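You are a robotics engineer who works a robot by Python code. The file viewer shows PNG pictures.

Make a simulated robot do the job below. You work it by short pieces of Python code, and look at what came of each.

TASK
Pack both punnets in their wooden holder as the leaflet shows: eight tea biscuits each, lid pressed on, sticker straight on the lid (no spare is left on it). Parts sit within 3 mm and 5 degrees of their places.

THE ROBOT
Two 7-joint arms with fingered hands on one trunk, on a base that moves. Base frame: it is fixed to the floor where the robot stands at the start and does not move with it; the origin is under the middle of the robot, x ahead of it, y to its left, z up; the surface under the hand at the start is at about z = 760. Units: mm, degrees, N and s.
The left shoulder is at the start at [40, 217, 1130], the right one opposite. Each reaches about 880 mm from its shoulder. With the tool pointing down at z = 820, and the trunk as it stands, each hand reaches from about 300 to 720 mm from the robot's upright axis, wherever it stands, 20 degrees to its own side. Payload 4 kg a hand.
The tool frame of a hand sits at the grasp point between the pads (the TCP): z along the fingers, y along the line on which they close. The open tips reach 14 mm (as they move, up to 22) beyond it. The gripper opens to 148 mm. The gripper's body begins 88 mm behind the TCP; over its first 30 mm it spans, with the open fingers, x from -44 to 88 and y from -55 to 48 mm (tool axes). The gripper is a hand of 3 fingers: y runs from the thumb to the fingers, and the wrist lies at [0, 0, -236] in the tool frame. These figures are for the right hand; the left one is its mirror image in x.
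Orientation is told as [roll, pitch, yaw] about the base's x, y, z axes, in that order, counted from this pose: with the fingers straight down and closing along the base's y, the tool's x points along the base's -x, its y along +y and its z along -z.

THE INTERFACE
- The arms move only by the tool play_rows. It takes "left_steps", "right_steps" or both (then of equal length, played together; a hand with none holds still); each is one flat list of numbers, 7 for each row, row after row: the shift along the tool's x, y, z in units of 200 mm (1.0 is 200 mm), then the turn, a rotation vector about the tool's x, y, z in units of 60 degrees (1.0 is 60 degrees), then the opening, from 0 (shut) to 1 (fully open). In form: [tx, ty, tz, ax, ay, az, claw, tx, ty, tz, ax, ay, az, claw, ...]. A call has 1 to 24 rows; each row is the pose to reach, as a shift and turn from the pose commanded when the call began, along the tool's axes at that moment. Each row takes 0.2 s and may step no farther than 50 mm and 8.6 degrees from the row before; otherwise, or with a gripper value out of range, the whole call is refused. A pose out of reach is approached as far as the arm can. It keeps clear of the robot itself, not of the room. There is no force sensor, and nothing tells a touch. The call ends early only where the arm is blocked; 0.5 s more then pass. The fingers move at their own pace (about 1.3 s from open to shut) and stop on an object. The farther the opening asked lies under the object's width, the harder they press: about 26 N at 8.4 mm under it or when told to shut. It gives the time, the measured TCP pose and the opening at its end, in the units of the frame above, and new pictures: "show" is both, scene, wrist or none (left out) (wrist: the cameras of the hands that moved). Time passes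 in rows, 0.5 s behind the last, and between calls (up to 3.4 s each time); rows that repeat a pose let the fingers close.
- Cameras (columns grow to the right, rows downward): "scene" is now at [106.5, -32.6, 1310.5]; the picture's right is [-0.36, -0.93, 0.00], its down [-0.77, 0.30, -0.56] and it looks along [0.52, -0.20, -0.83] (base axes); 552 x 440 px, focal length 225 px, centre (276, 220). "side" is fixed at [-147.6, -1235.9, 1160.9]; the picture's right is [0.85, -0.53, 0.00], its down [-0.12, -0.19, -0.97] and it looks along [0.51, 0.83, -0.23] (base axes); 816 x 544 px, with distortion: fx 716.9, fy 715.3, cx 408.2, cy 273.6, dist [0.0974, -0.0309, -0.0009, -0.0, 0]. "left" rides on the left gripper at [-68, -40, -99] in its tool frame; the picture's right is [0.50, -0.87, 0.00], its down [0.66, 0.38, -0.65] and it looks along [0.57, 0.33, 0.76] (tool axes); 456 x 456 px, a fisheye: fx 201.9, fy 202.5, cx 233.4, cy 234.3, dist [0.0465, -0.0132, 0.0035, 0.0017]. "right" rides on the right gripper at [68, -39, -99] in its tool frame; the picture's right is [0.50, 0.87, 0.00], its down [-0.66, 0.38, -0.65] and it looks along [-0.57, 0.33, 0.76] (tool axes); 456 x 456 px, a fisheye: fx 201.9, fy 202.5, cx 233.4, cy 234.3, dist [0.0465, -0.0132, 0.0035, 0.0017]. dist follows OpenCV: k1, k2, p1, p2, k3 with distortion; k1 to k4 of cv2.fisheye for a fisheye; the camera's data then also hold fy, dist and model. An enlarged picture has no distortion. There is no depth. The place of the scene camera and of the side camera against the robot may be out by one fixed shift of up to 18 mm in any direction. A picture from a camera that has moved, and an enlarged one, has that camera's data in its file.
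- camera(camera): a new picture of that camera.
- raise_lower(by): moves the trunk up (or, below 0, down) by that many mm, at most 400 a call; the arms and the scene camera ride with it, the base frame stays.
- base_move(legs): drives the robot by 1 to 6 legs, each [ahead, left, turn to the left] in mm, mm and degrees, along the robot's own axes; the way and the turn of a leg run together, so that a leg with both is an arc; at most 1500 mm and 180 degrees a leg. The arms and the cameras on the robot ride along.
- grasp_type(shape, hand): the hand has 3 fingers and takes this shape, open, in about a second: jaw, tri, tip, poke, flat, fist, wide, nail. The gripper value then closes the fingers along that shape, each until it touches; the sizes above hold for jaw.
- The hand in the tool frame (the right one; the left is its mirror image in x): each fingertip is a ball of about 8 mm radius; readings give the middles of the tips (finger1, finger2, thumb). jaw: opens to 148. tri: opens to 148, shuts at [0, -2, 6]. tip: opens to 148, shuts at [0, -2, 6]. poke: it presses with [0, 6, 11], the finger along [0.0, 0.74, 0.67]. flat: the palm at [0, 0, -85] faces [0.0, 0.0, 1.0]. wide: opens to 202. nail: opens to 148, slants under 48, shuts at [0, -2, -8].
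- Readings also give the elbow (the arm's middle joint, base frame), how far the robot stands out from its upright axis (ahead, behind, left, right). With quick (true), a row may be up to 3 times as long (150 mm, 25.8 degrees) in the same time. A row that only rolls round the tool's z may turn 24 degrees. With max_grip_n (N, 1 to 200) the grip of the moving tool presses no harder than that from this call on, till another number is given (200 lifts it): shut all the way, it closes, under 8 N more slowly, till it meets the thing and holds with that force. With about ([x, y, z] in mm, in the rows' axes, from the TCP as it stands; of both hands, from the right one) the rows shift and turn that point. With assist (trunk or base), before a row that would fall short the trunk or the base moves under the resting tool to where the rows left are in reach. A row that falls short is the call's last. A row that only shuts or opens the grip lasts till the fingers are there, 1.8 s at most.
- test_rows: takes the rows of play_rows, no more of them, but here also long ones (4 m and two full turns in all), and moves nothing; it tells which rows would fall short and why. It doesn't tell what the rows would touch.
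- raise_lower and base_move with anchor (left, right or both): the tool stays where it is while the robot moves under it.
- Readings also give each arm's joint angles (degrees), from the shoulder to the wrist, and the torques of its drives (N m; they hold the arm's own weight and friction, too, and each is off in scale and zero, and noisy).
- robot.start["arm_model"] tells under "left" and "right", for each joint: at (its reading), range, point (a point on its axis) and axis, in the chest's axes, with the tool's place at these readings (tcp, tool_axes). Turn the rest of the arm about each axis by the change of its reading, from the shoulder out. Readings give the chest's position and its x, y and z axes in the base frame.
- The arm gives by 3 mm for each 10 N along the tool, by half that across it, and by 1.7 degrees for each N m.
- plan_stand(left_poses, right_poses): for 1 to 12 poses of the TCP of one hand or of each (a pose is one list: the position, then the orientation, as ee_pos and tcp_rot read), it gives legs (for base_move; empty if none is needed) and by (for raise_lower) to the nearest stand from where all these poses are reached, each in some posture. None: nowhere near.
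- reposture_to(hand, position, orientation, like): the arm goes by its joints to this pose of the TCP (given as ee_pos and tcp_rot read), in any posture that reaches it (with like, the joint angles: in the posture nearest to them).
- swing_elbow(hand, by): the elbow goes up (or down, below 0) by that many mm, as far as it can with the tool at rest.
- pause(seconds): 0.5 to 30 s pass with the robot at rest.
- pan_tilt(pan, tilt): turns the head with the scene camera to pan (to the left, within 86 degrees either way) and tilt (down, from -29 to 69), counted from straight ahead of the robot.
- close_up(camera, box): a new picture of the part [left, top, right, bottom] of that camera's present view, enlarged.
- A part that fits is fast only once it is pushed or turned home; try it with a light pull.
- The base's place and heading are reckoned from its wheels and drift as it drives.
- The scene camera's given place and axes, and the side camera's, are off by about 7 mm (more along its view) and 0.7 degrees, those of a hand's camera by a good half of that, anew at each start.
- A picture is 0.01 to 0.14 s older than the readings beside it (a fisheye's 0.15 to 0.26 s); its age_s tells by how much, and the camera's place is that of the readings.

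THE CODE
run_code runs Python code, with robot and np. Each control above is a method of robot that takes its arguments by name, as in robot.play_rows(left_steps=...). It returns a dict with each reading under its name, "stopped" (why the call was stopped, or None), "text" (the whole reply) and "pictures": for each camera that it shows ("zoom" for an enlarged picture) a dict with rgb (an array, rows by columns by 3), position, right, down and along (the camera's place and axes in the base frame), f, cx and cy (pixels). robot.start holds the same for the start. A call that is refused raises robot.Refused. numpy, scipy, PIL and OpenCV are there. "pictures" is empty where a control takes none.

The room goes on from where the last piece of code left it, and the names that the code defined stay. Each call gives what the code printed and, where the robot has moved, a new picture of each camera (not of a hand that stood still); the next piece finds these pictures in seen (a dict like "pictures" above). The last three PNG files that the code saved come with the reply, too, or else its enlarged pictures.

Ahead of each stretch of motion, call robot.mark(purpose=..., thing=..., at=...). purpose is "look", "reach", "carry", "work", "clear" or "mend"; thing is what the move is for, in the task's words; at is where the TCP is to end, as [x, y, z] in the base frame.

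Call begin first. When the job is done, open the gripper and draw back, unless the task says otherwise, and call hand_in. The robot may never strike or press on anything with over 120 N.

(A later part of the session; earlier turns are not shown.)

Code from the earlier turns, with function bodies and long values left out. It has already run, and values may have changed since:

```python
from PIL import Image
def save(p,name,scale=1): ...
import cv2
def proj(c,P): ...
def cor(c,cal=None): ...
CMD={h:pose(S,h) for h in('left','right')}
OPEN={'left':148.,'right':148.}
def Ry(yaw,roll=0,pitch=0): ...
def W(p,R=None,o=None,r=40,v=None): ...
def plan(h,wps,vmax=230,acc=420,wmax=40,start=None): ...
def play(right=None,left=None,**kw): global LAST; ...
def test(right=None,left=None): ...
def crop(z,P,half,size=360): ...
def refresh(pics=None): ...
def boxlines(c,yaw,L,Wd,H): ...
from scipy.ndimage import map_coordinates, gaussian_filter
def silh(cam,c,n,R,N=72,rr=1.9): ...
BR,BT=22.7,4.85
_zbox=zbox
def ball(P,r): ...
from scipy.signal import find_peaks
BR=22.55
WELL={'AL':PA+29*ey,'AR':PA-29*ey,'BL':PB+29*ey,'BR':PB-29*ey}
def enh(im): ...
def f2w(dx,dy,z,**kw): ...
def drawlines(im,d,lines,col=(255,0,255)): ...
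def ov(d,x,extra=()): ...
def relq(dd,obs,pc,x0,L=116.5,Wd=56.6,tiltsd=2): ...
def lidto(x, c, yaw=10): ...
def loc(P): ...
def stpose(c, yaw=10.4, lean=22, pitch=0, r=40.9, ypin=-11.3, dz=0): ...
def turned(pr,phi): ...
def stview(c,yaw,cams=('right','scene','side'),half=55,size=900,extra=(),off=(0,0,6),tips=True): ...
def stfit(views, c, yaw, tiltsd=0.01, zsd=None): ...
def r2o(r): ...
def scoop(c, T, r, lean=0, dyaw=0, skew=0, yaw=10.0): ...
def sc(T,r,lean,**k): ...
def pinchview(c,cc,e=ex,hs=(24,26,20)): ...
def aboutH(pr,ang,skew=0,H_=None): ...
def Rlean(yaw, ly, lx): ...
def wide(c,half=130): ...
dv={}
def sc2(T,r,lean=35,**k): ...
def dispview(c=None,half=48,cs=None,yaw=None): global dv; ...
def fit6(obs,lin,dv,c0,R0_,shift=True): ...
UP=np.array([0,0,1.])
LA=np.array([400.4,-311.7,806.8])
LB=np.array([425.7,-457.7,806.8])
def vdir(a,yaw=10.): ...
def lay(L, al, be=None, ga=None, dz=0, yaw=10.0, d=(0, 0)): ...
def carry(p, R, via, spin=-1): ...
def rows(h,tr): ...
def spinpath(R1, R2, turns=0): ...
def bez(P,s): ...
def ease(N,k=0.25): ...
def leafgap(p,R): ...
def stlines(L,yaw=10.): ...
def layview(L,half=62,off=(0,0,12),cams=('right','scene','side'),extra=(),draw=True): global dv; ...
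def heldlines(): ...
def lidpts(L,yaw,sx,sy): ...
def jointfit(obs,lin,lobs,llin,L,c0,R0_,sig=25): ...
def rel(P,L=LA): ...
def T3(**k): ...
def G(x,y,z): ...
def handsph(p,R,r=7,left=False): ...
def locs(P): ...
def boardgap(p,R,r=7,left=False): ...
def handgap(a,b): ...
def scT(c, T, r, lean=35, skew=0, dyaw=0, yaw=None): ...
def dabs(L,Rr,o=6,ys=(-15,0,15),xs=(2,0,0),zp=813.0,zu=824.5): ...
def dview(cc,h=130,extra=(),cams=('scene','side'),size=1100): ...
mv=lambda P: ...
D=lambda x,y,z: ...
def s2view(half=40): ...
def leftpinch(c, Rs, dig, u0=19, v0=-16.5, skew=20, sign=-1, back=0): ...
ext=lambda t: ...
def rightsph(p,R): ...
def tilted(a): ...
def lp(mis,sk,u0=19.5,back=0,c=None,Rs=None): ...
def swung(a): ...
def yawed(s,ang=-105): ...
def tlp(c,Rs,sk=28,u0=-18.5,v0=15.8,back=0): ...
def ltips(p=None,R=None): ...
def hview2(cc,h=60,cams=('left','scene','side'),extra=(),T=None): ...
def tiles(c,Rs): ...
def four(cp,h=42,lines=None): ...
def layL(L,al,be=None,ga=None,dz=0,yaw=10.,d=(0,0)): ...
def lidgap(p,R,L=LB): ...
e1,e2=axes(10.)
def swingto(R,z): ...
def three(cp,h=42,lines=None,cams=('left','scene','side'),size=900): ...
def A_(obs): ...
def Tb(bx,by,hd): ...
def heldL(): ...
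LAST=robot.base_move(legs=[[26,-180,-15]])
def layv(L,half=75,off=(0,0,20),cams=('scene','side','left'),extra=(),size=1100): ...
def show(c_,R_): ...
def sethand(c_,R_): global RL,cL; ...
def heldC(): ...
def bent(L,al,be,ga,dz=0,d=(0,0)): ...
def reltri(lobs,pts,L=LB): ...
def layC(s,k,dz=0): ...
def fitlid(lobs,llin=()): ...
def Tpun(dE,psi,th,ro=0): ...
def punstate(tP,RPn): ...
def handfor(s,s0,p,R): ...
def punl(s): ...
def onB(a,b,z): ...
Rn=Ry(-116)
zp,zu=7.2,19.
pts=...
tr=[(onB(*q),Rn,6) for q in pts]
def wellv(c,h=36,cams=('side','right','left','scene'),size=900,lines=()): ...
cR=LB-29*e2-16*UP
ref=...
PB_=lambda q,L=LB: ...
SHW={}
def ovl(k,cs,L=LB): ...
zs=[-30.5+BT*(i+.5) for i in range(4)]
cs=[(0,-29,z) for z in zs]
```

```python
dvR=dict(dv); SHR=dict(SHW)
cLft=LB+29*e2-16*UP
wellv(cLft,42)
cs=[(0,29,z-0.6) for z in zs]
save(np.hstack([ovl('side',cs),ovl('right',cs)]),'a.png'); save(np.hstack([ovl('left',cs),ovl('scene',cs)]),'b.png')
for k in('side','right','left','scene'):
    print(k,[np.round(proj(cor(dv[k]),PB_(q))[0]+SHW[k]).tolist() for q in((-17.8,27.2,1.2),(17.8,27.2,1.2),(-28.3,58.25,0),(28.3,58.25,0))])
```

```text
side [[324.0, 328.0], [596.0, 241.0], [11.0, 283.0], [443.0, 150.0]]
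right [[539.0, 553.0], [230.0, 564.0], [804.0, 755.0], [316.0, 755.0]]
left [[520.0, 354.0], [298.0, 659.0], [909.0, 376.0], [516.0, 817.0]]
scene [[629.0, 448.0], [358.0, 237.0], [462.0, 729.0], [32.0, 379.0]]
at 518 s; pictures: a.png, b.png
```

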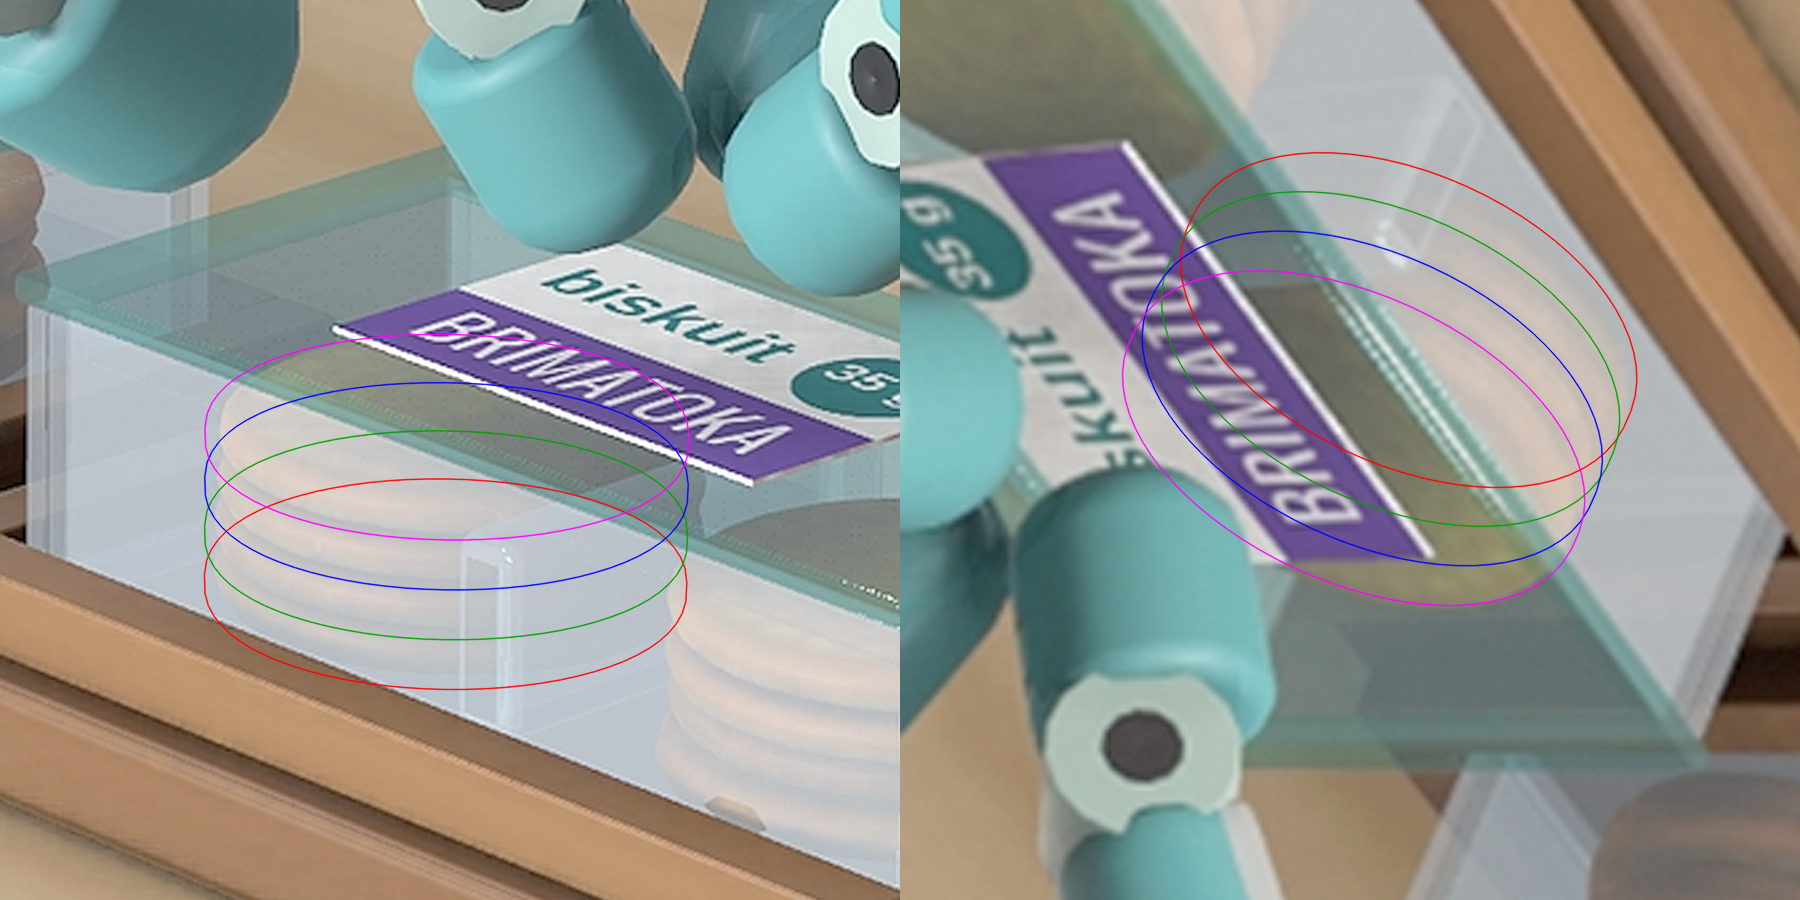

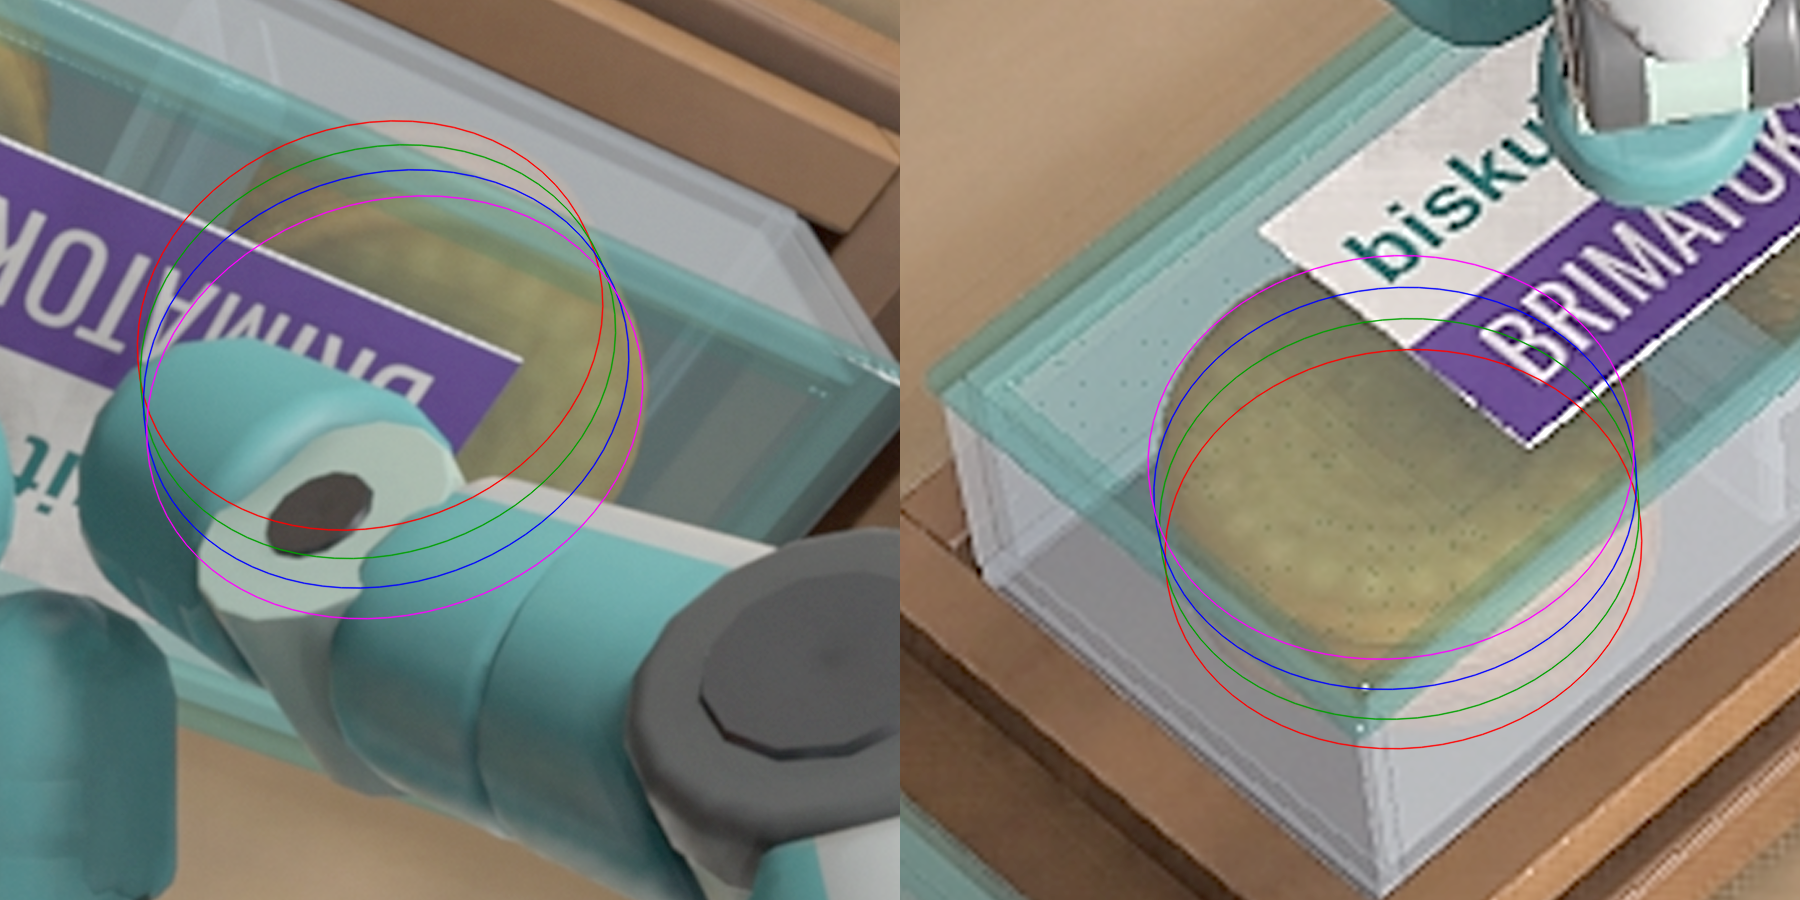

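```python
dvL=dict(dv)
wellv(LB-14*e1-18*UP,26)
z1_=robot.close_up(camera='side',box=[572,290,632,330])['pictures']['zoom']
z2_=robot.close_up(camera='left',box=[140,320,196,376])['pictures']['zoom']
a_=Image.fromarray(z1_['rgb']); b_=Image.fromarray(enh(z2_['rgb'])); print(a_.size,b_.size)
im=Image.new('RGB',(1700,800)); im.paste(a_.resize((900,600),Image.LANCZOS),(0,0)); im.paste(b_.resize((800,800),Image.LANCZOS),(900,0)); im.save('c.png')
```

```text
(816, 542) (456, 456)
at 518 s; pictures: a.png, b.png, c.png
```

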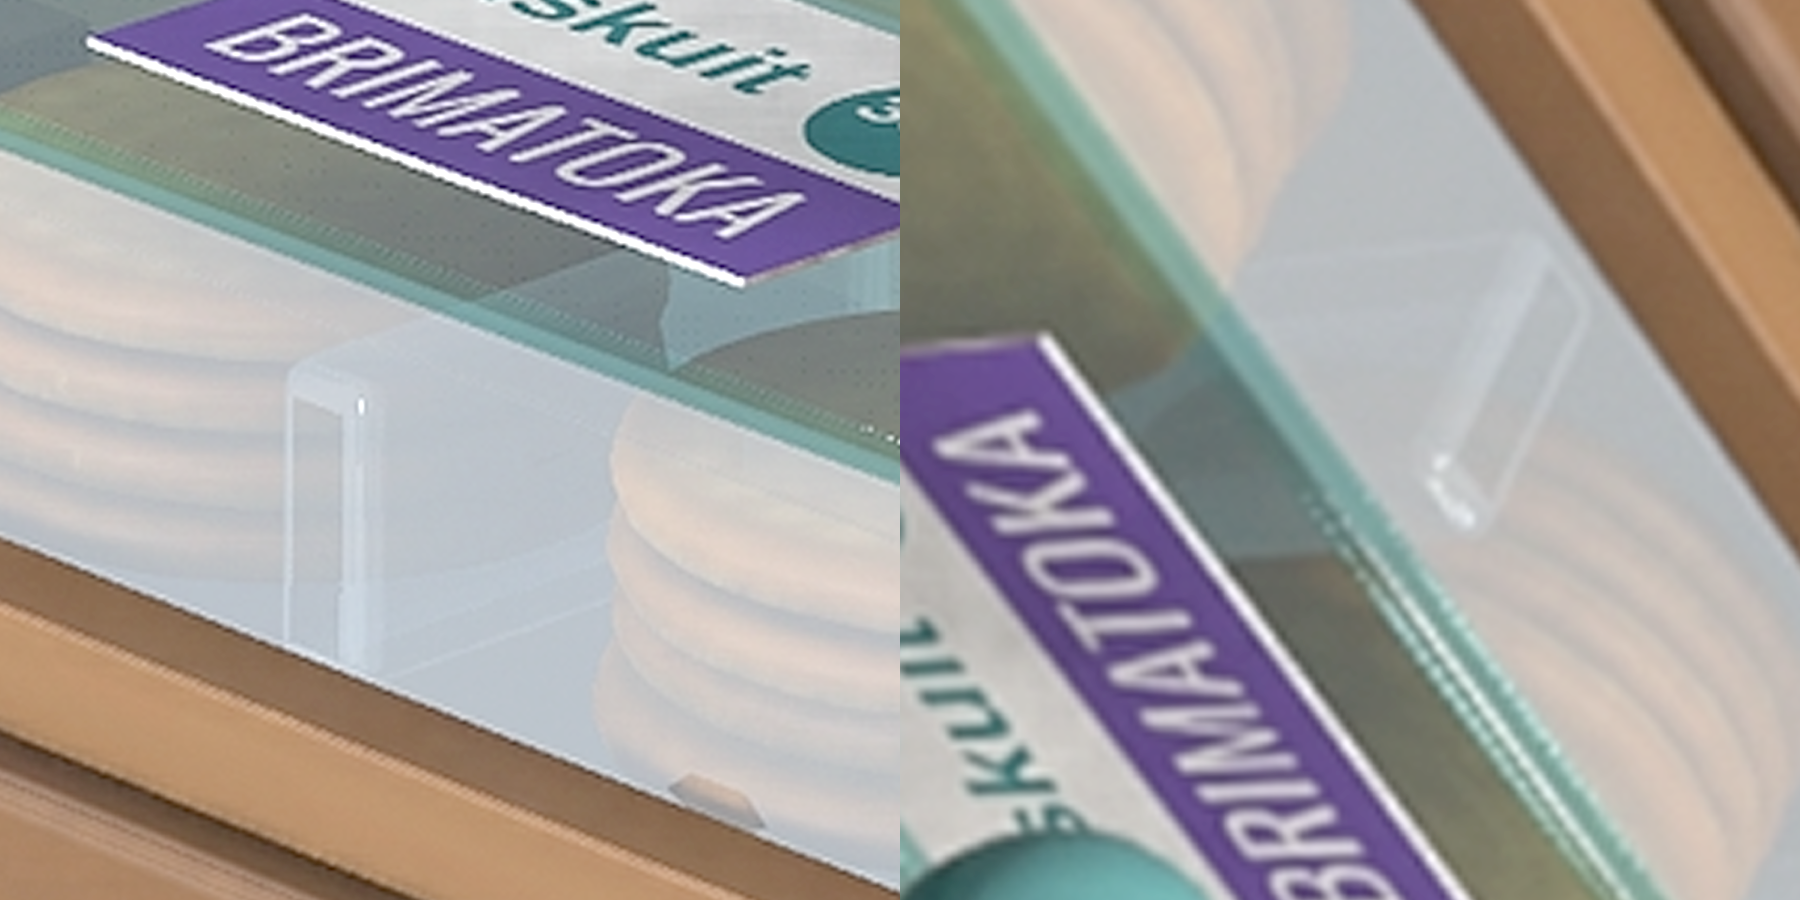

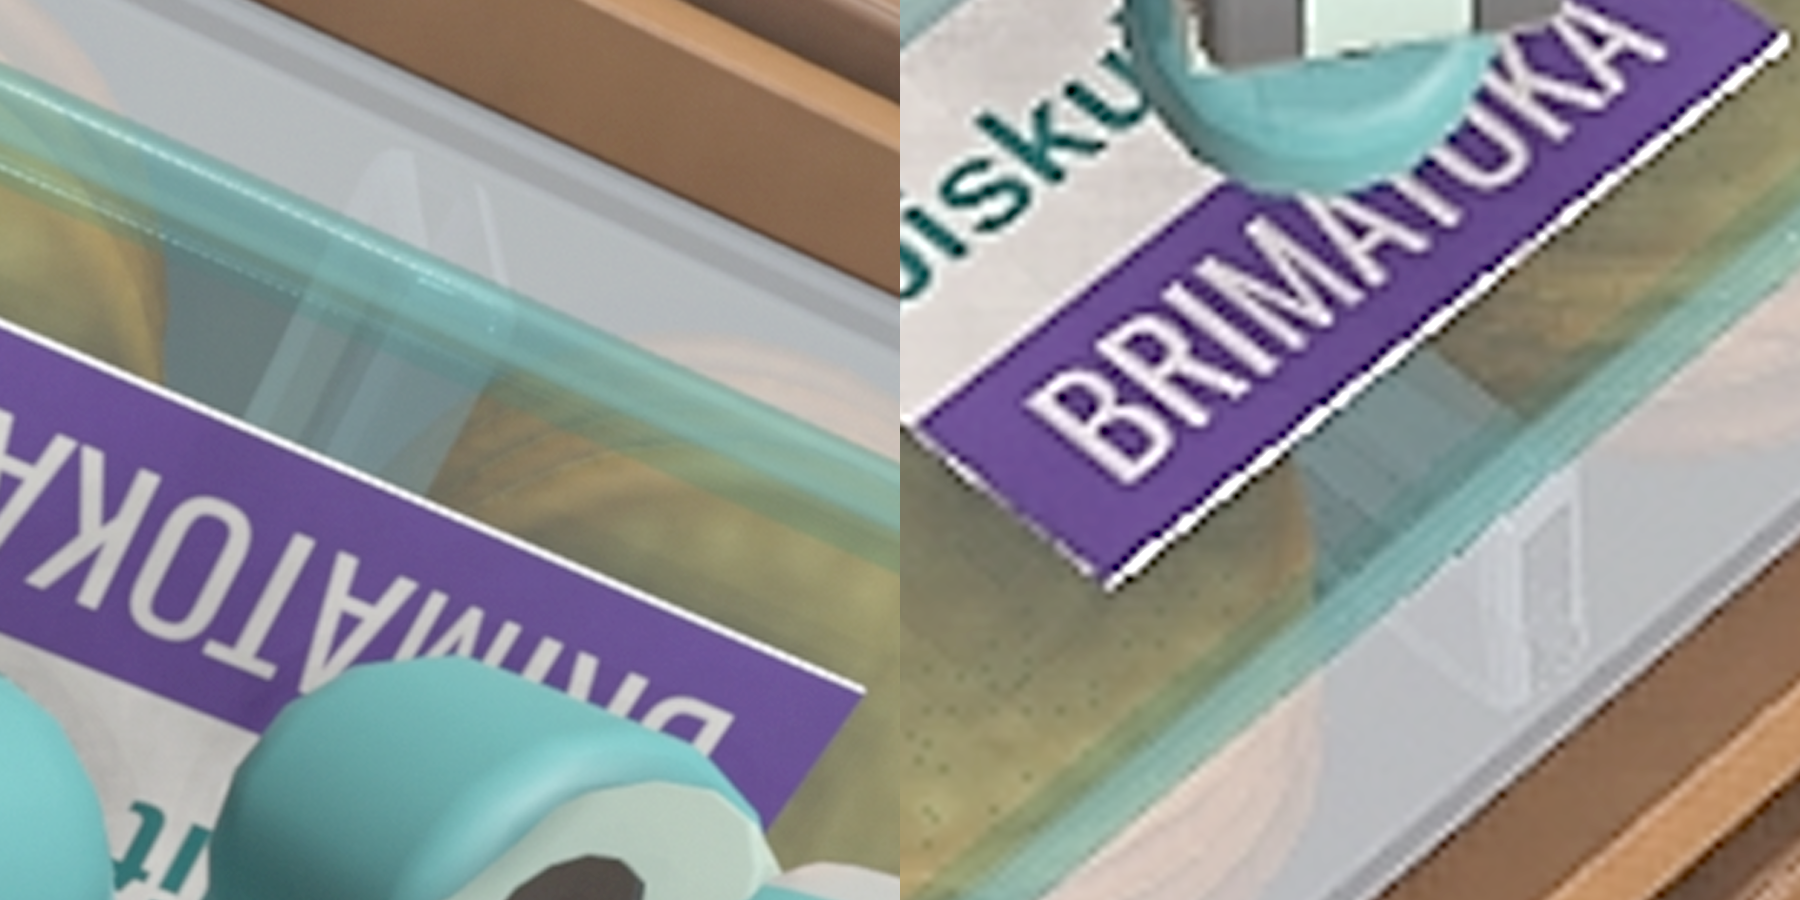

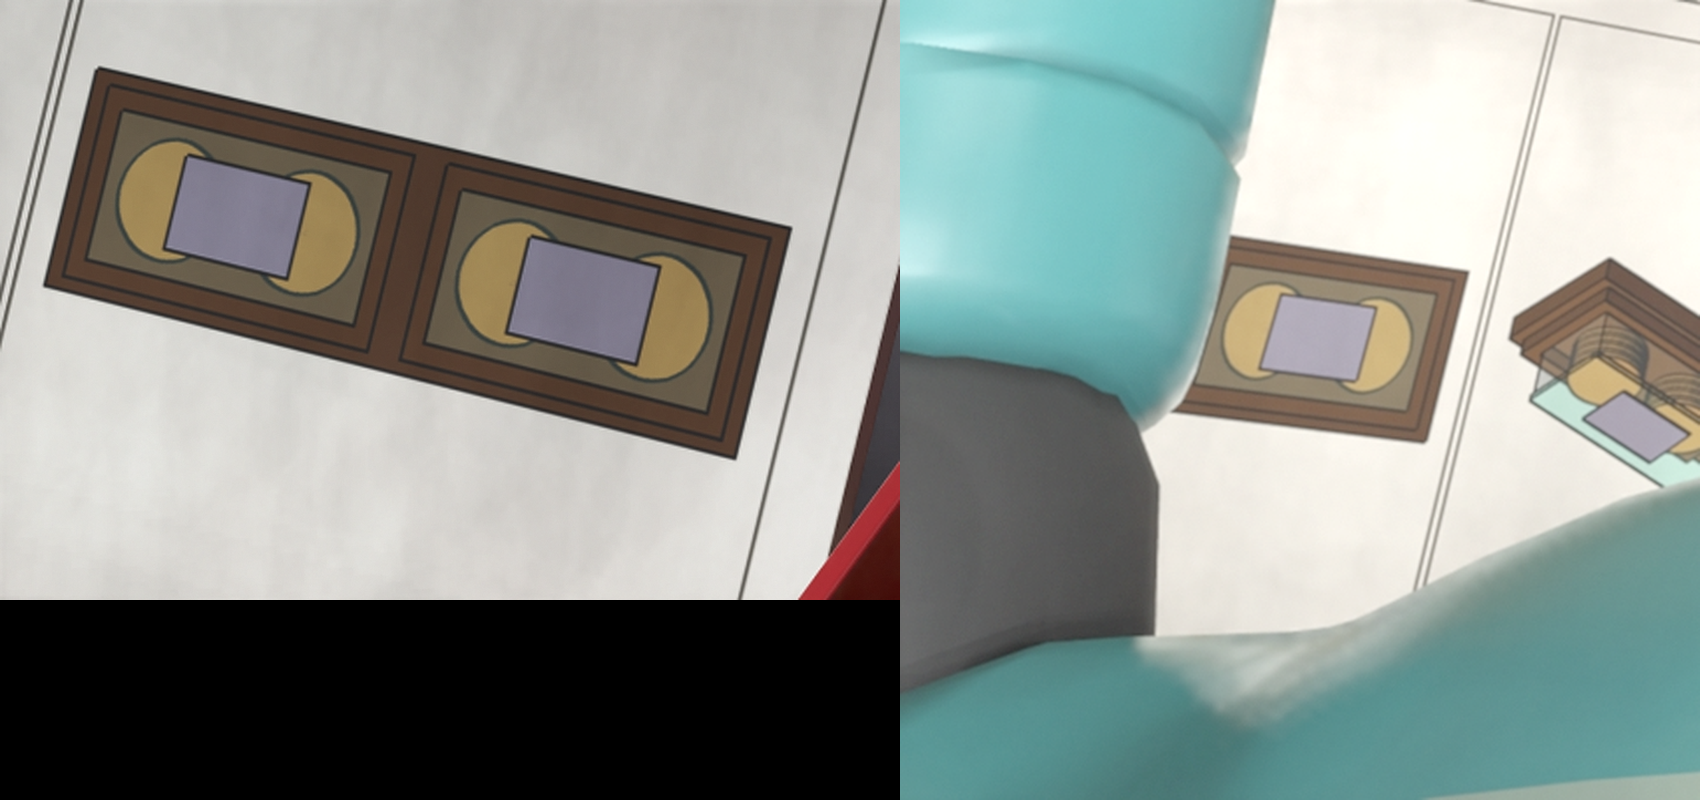

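```python
z1_=robot.close_up(camera='side',box=[600,296,628,323])['pictures']['zoom']; z1b=robot.close_up(camera='side',box=[572,290,632,330])['pictures']['zoom']
src=np.array([(99,68),(791,228),(736,459),(45,286)],np.float32)*816/900
# holder outline -> working frame (px); scale is fixed afterwards by the lid
Wd,Hd=1500,400; dst=np.array([(50,50),(50+Wd,50),(50+Wd,50+Hd),(50,50+Hd)],np.float32)
Hm=cv2.getPerspectiveTransform(src-.5,dst); rc=cv2.warpPerspective(z1b['rgb'],Hm,(Wd+100,Hd+100),flags=cv2.INTER_CUBIC); save(rc,'a.png')
g=rc.astype(float).mean(2)
def mins(prof,prom=5):
    pk,_=find_peaks(-prof,prominence=prom); return [round(float(i+0.5*(prof[i-1]-prof[i+1])/(prof[i-1]-2*prof[i]+prof[i+1])),1) for i in pk]
pr=gaussian_filter(g[240:261].mean(0),1); print(mins(pr,3))
for x in (300,440,560,1040,1160,1300): print(x,mins(gaussian_filter(g[:,x-6:x+7].mean(1),1),3))
```

```text
[49.0, 81.8, 121.6, 157.2, 218.1, 284.3, 384.8, 520.7, 559.7, 635.2, 687.7, 722.3, 762.2, 833.5, 873.3, 908.7, 1035.9, 1172.4, 1310.8, 1371.3, 1438.2, 1473.2, 1513.2, 1546.1]
300 [51.0, 74.0, 111.4, 144.1, 163.3, 334.3, 354.7, 385.9, 423.1, 445.8, 459.0]
440 [51.1, 74.0, 111.5, 162.8, 334.8, 354.0, 385.7, 423.0, 445.9, 458.8]
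560 [51.0, 74.1, 111.5, 140.7, 163.8, 333.4, 355.8, 385.7, 422.9, 445.8, 482.2]
1040 [51.0, 74.0, 111.4, 141.2, 163.6, 258.2, 333.7, 355.9, 385.4, 422.7, 445.5]
1160 [50.9, 73.9, 111.3, 162.6, 286.7, 334.5, 385.5, 422.7, 445.5, 457.4]
1300 [51.0, 74.0, 111.4, 142.8, 163.0, 193.8, 322.8, 334.0, 353.9, 385.4, 422.6, 445.4]
at 518 s; pictures: a.png
```

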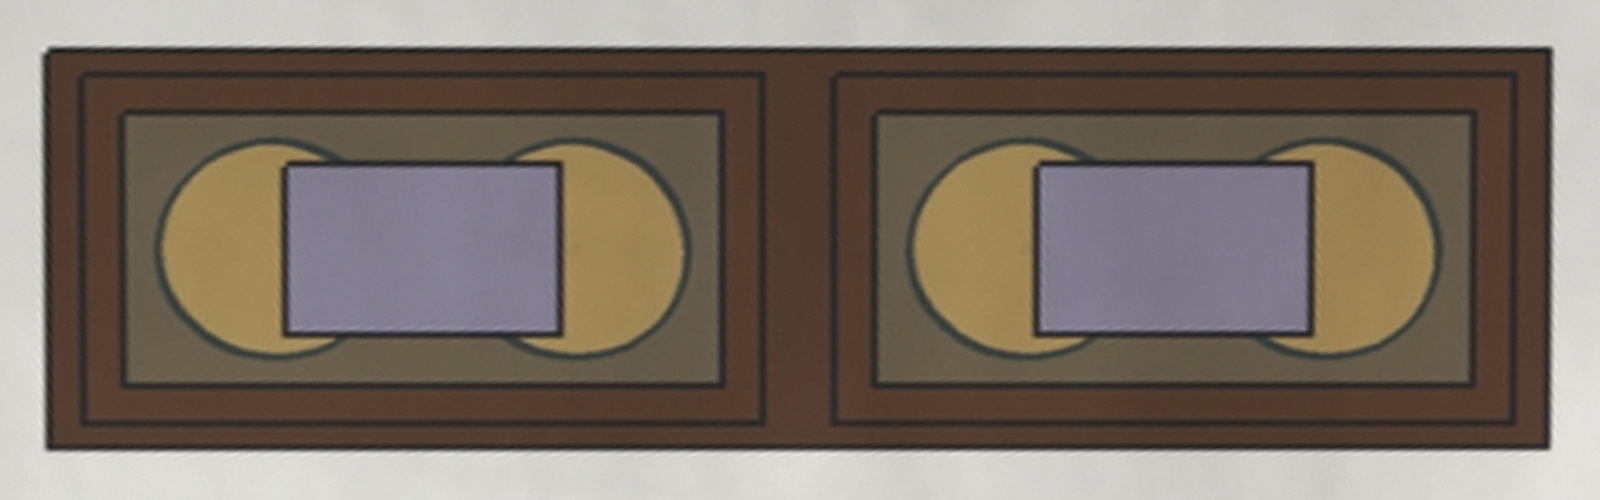

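```python
def ovl2(k,cs,L,sh,R=None):
    im=enh(dv[k]['rgb']).copy()
    for c,col in zip(cs,((255,0,0),(0,160,0),(0,0,255),(255,0,255))*2):
        S=silh(cor(dv[k]),PB_(c,L),UP*1.,BR)+sh; cv2.polylines(im,[np.round((S-.5)*16).astype(np.int32)],True,col,1,cv2.LINE_AA,4)
    for Ln in (boxlines(L,10,116.5,56.6,0)[0],):
        cv2.polylines(im,[np.round((proj(cor(dv[k]),Ln)+sh-.5)*16).astype(np.int32)],True,(255,255,0),1,cv2.LINE_AA,4)
    return im
zs=[-29.8+4.68*(i+.5) for i in range(4)]
wellv(LA-14*UP,72,('scene','right','side'),1200)
cs=[(0,s*29.7,z) for s in(1,-1) for z in zs]
for k,n,sh in(('scene','a',(27,13)),('right','b',(5,-14)),('side','c',(0,2))): save(ovl2(k,cs,LA,np.array(sh)),n+'.png')
```

```text
at 518 s; pictures: a.png, b.png, c.png
```

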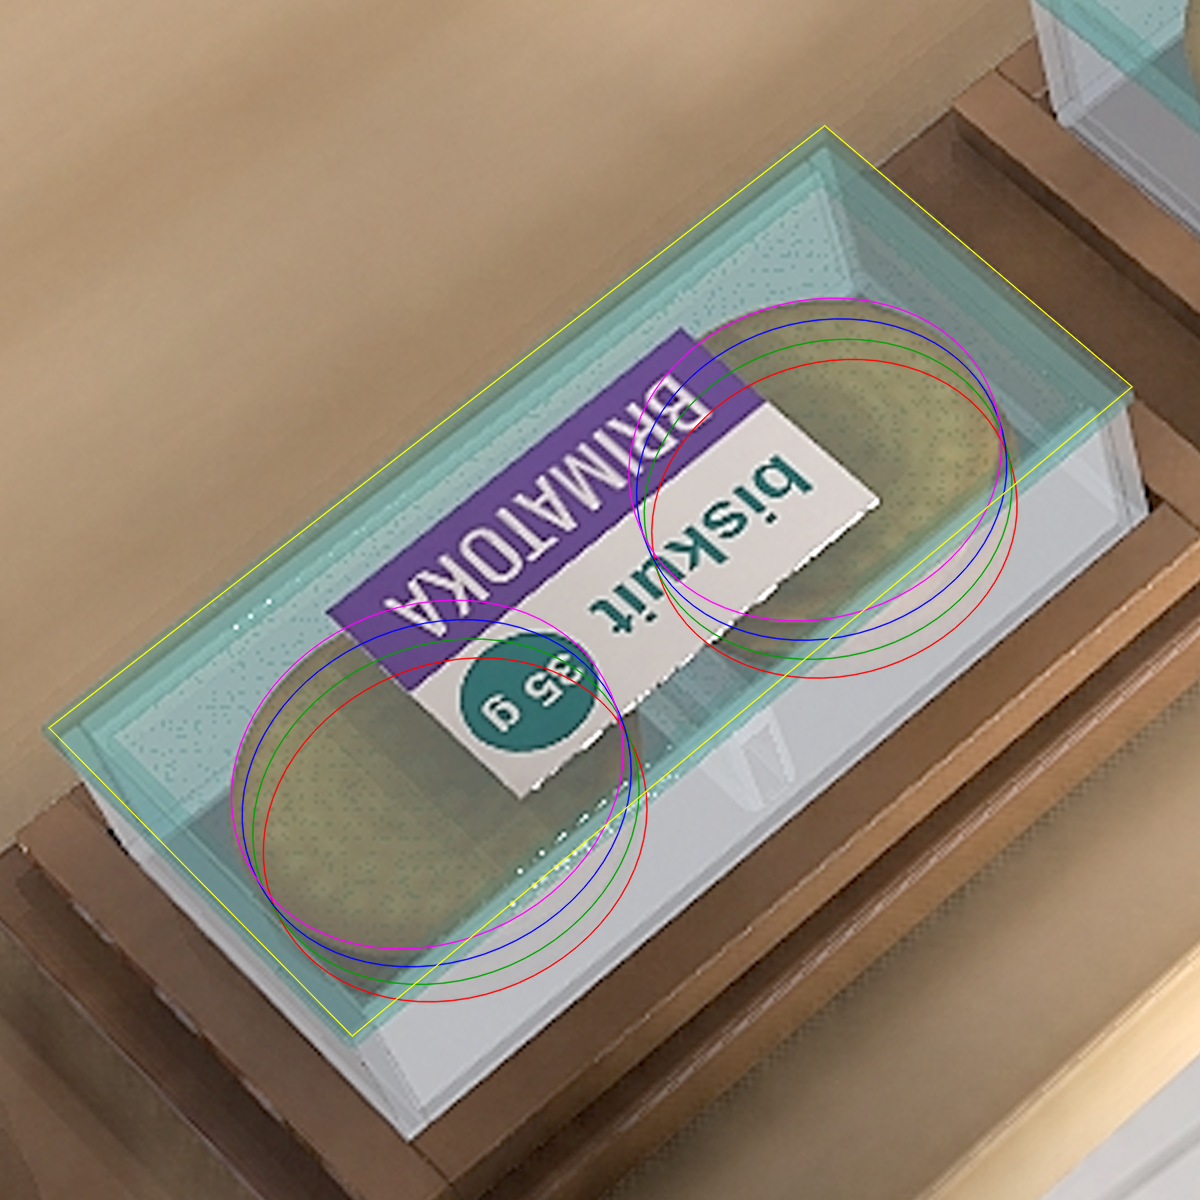

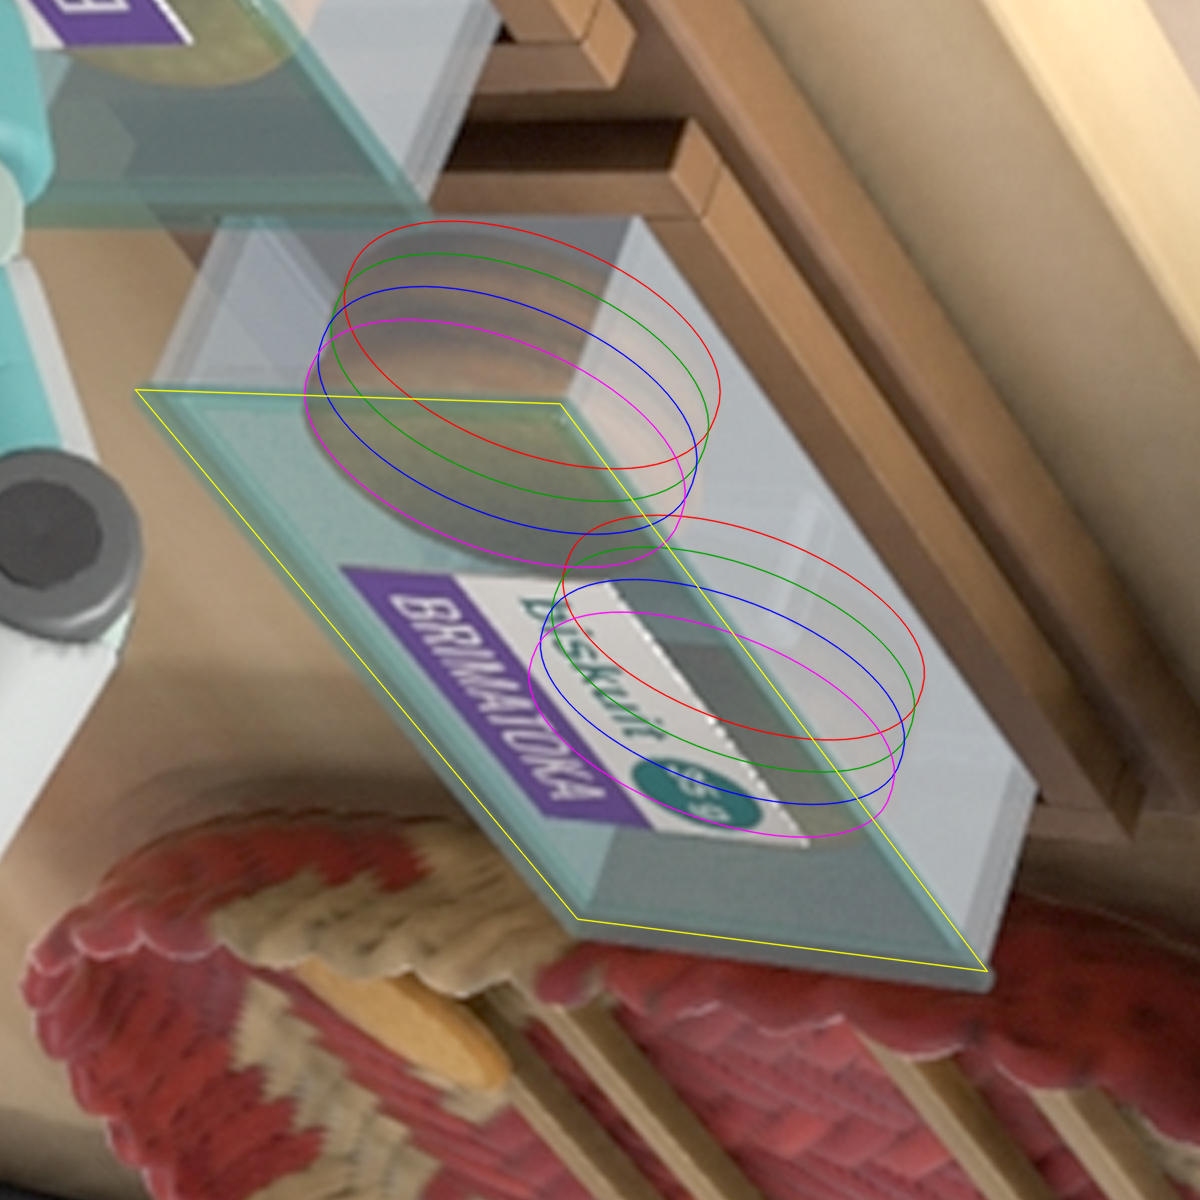

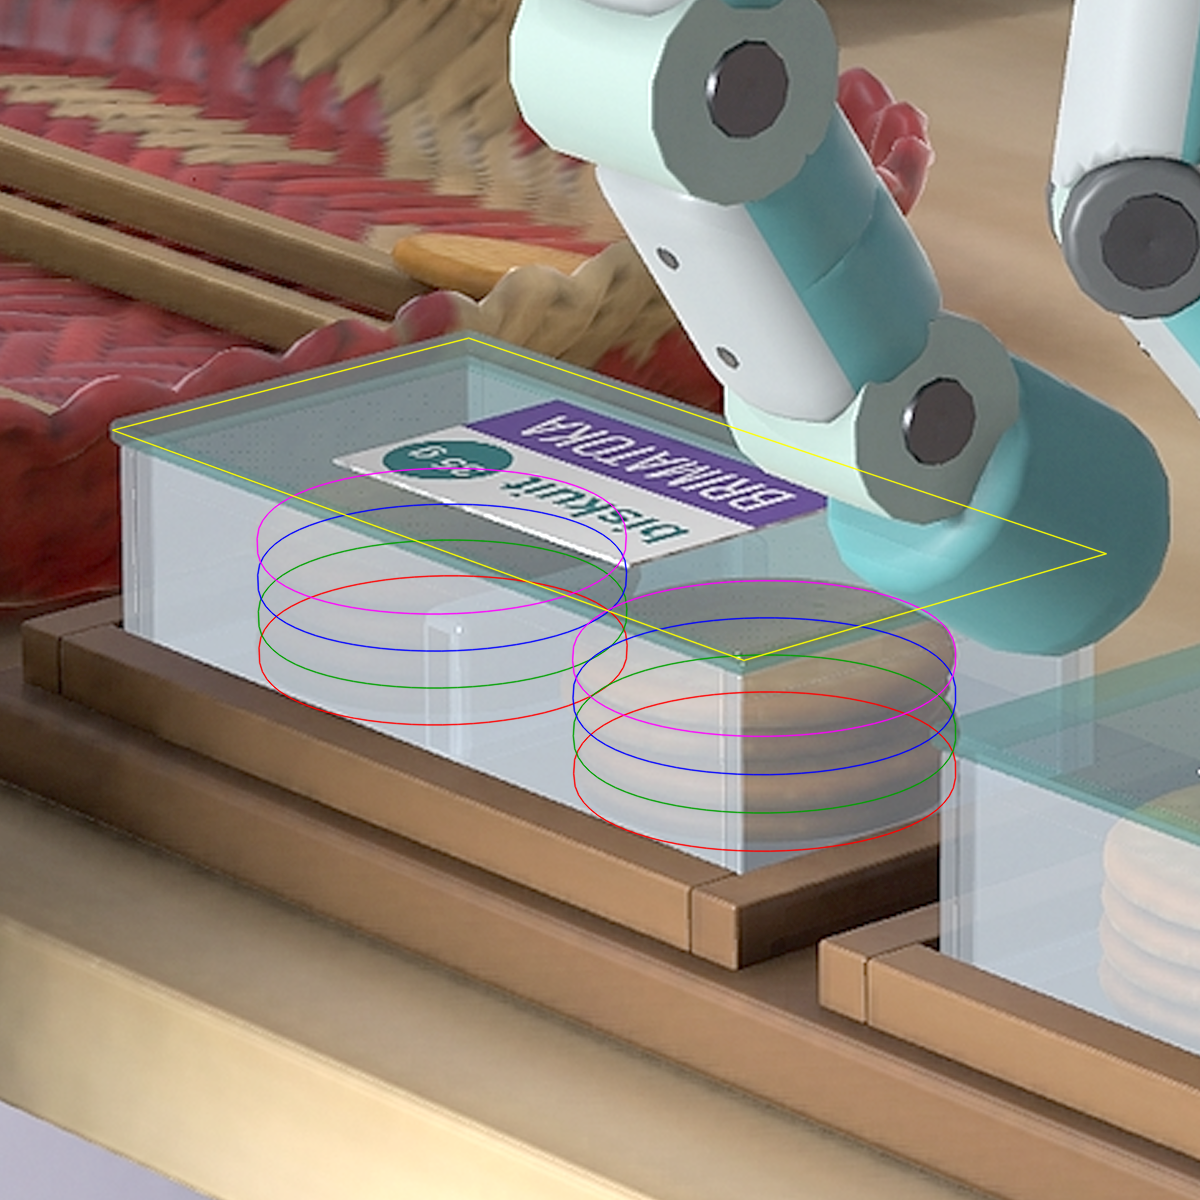

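```python
d2=Ry(0)@np.array([.866,.5,0]); yG=90-np.degrees(np.arctan2(d2@e2,d2@e1)); yG=(yG+180)%360-180; RG=Ry(yG); print(yG)
print([np.round([(RG@np.array(t))@e1,(RG@np.array(t))@e2],1) for t in([-.866*47,23.5,0],[.866*47,23.5,0],[0,-47,0])])
ERRL=np.array([0.8,2.3,-1.3])
tr=plan('left',[W(onB(-0.3,23.5,27),RG,78,r=8),W(onB(-0.3,23.5,-3.5),RG,78,v=45)],vmax=120,acc=220); test(left=tr)
print([(round(t[2]),tuple(np.round(rel(t[0]+ERRL,LB)[1:]))) for t in tr])
print(lidgap(tr[-1][0]+ERRL,RG)) 
C,rr=handsph(tr[-1][0]+ERRL,RG,47,True); Q=np.array([(C-LB)@e1,(C-LB)@e2,C[:,2]-LB[2]]).T
for c0 in([0,0,-16],[0,148,-16]): print((np.linalg.norm(np.maximum(np.abs(Q-c0)-[28.3,58.3,16],0),axis=1)-rr).min())
spot=LB+160*e1+50*e2; spot[2]=762.5
z=robot.close_up(camera='scene',box=[130,100,330,260])['pictures']['zoom']; z['cam']='scene'
save(drawlines(enh(z['rgb']).copy(),z,[boxlines(spot,10,114,55,0)[0],boxlines(spot-12*e1-38*e2,10,114,55,0)[0],boxlines(spot-10*e1,10,260,200,0)[0]],(255,0,0)),'a.png',2)
```

```text
-49.99927221917264
[array([ 40.7, -23.5]), array([ 0., 47.]), array([-40.7, -23.5])]
14 rows: every row is in reach
left fingertips at the last pose, as now bent (base frame): [[433.0, -439.0, 797.0], [420.0, -423.0, 797.0], [412.0, -443.0, 797.0]]
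[(8, (np.float64(-10.0), np.float64(29.0))), (12, (np.float64(-7.0), np.float64(29.0))), (20, (np.float64(-4.0), np.float64(29.0))), (29, (np.float64(0.0), np.float64(28.0))), (37, (np.float64(4.0), np.float64(28.0))), (46, (np.float64(8.0), np.float64(28.0))), (55, (np.float64(13.0), np.float64(28.0))), (63, (np.float64(17.0), np.float64(27.0))), (72, (np.float64(20.0), np.float64(26.0))), (77, (np.float64(21.0), np.float64(25.0))), (78, (np.float64(24.0), np.float64(19.0))), (78, (np.float64(24.0), np.float64(10.0))), (78, (np.float64(24.0), np.float64(1.0))), (78, (np.float64(24.0), np.float64(-4.0)))]
[(np.float64(-10.2), 2), (np.float64(25.4), 25), (np.float64(25.0), 0)]
2.6028954735507845
2.1049950856655233
at 518 s; pictures: scene, side, a.png
```

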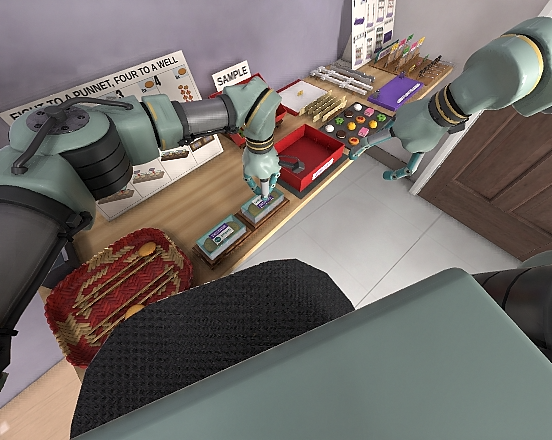

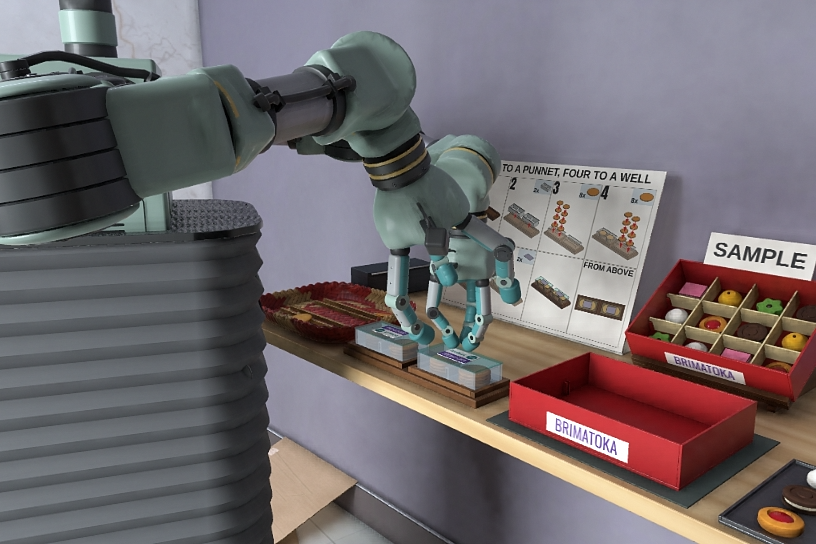

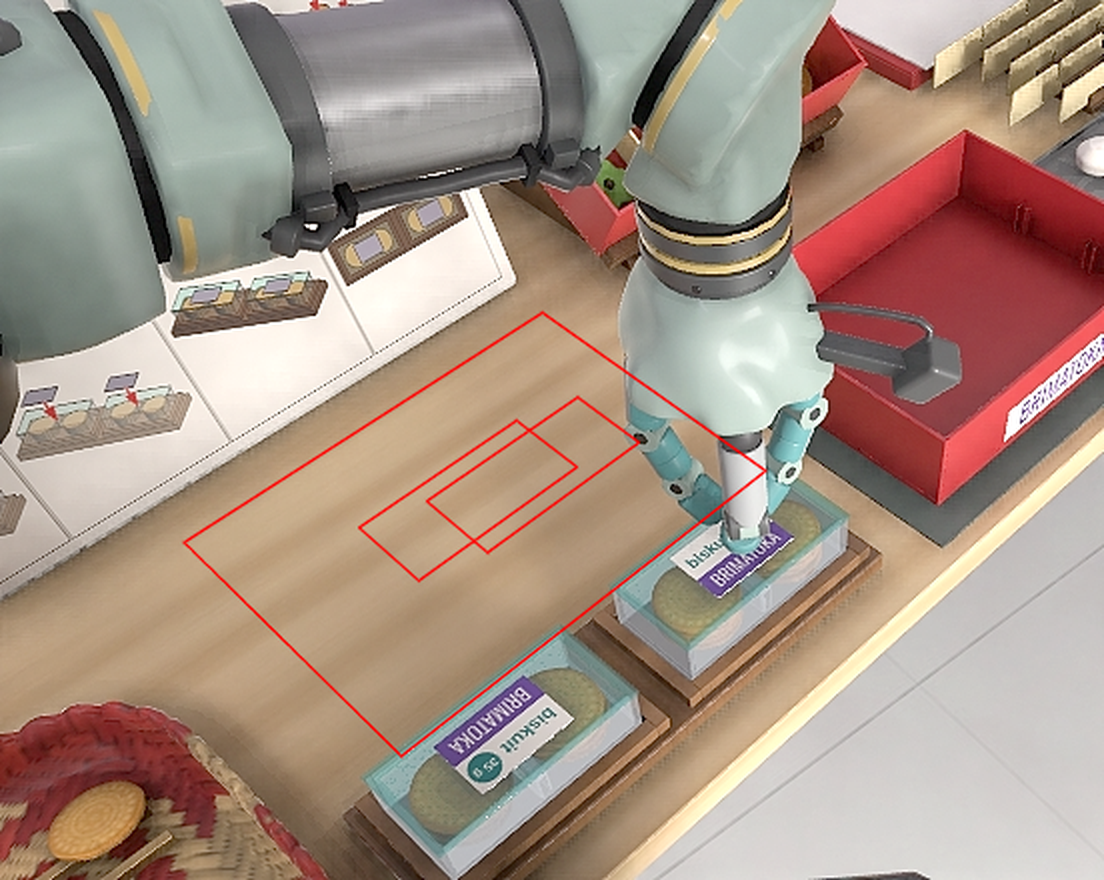

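```python
tr=plan('left',[W(onB(-0.3,23.5,27),RG,78,r=8),W(onB(-0.3,23.5,16),RG,78,v=45)],vmax=120,acc=220)
robot.mark(purpose='mend',thing='right punnet',at=[float(x) for x in onB(-0.3,23.5,-3.5)])
play(left=tr); print([rel(t,LB) for t in ltips()])
def tipv(c,h,cams=('scene','side','right'),lines=(),size=1100):
    T=ltips()
    for cam,n in zip(cams,'abc'):
        refresh({cam:robot.camera(camera=cam)['pictures'][cam]})
        z=_zbox(cam,ball(c,h+10),3); d=crop(z,c,h,size); dv[cam]=d; im=drawlines(enh(d['rgb']).copy(),d,list(lines),(255,0,0)); cm=cor(d)
        for t in T:
            uv=proj(cm,t)[0]; rr=8*cm['f']/((t-cm['position'])@cm['along'])
            cv2.circle(im,tuple(np.round((uv-.5)*16).astype(int)),int(rr*16),(255,255,0),1,cv2.LINE_AA,4)
        save(im,n+'.png')
tipv(LB+20*e2,85,('scene','left','right'),stlines(LB)+stlines(LA))
```

```text
t 520.4 stopped None | left [ 421.3 -435.6  823.1] rpy [-0.1, 0.3, -50.1] w 77.3 | err [ 0.78  1.31 -1.  ] [ 0.17  0.27 -0.1 ]
   tips [[-39.6, 22.7, 6.3], [39.6, 23.0, 6.3], [0.1, -47.1, 6.2]] q [84.2, -8.1, -95.0, 72.3, -125.6, 101.5, -75.6] tq [17.51, 0.36, 7.11, -0.65, -0.3, -0.02, 0.08] chest [5.2, -187.2, 1129.9]
[array([38.9 , -0.46,  9.75]), array([-0.32, 68.35, 10.17]), array([-41.4 ,  -0.84,  10.18])]
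at 520 s; pictures: scene, left, side, a.png, b.png, c.png
```

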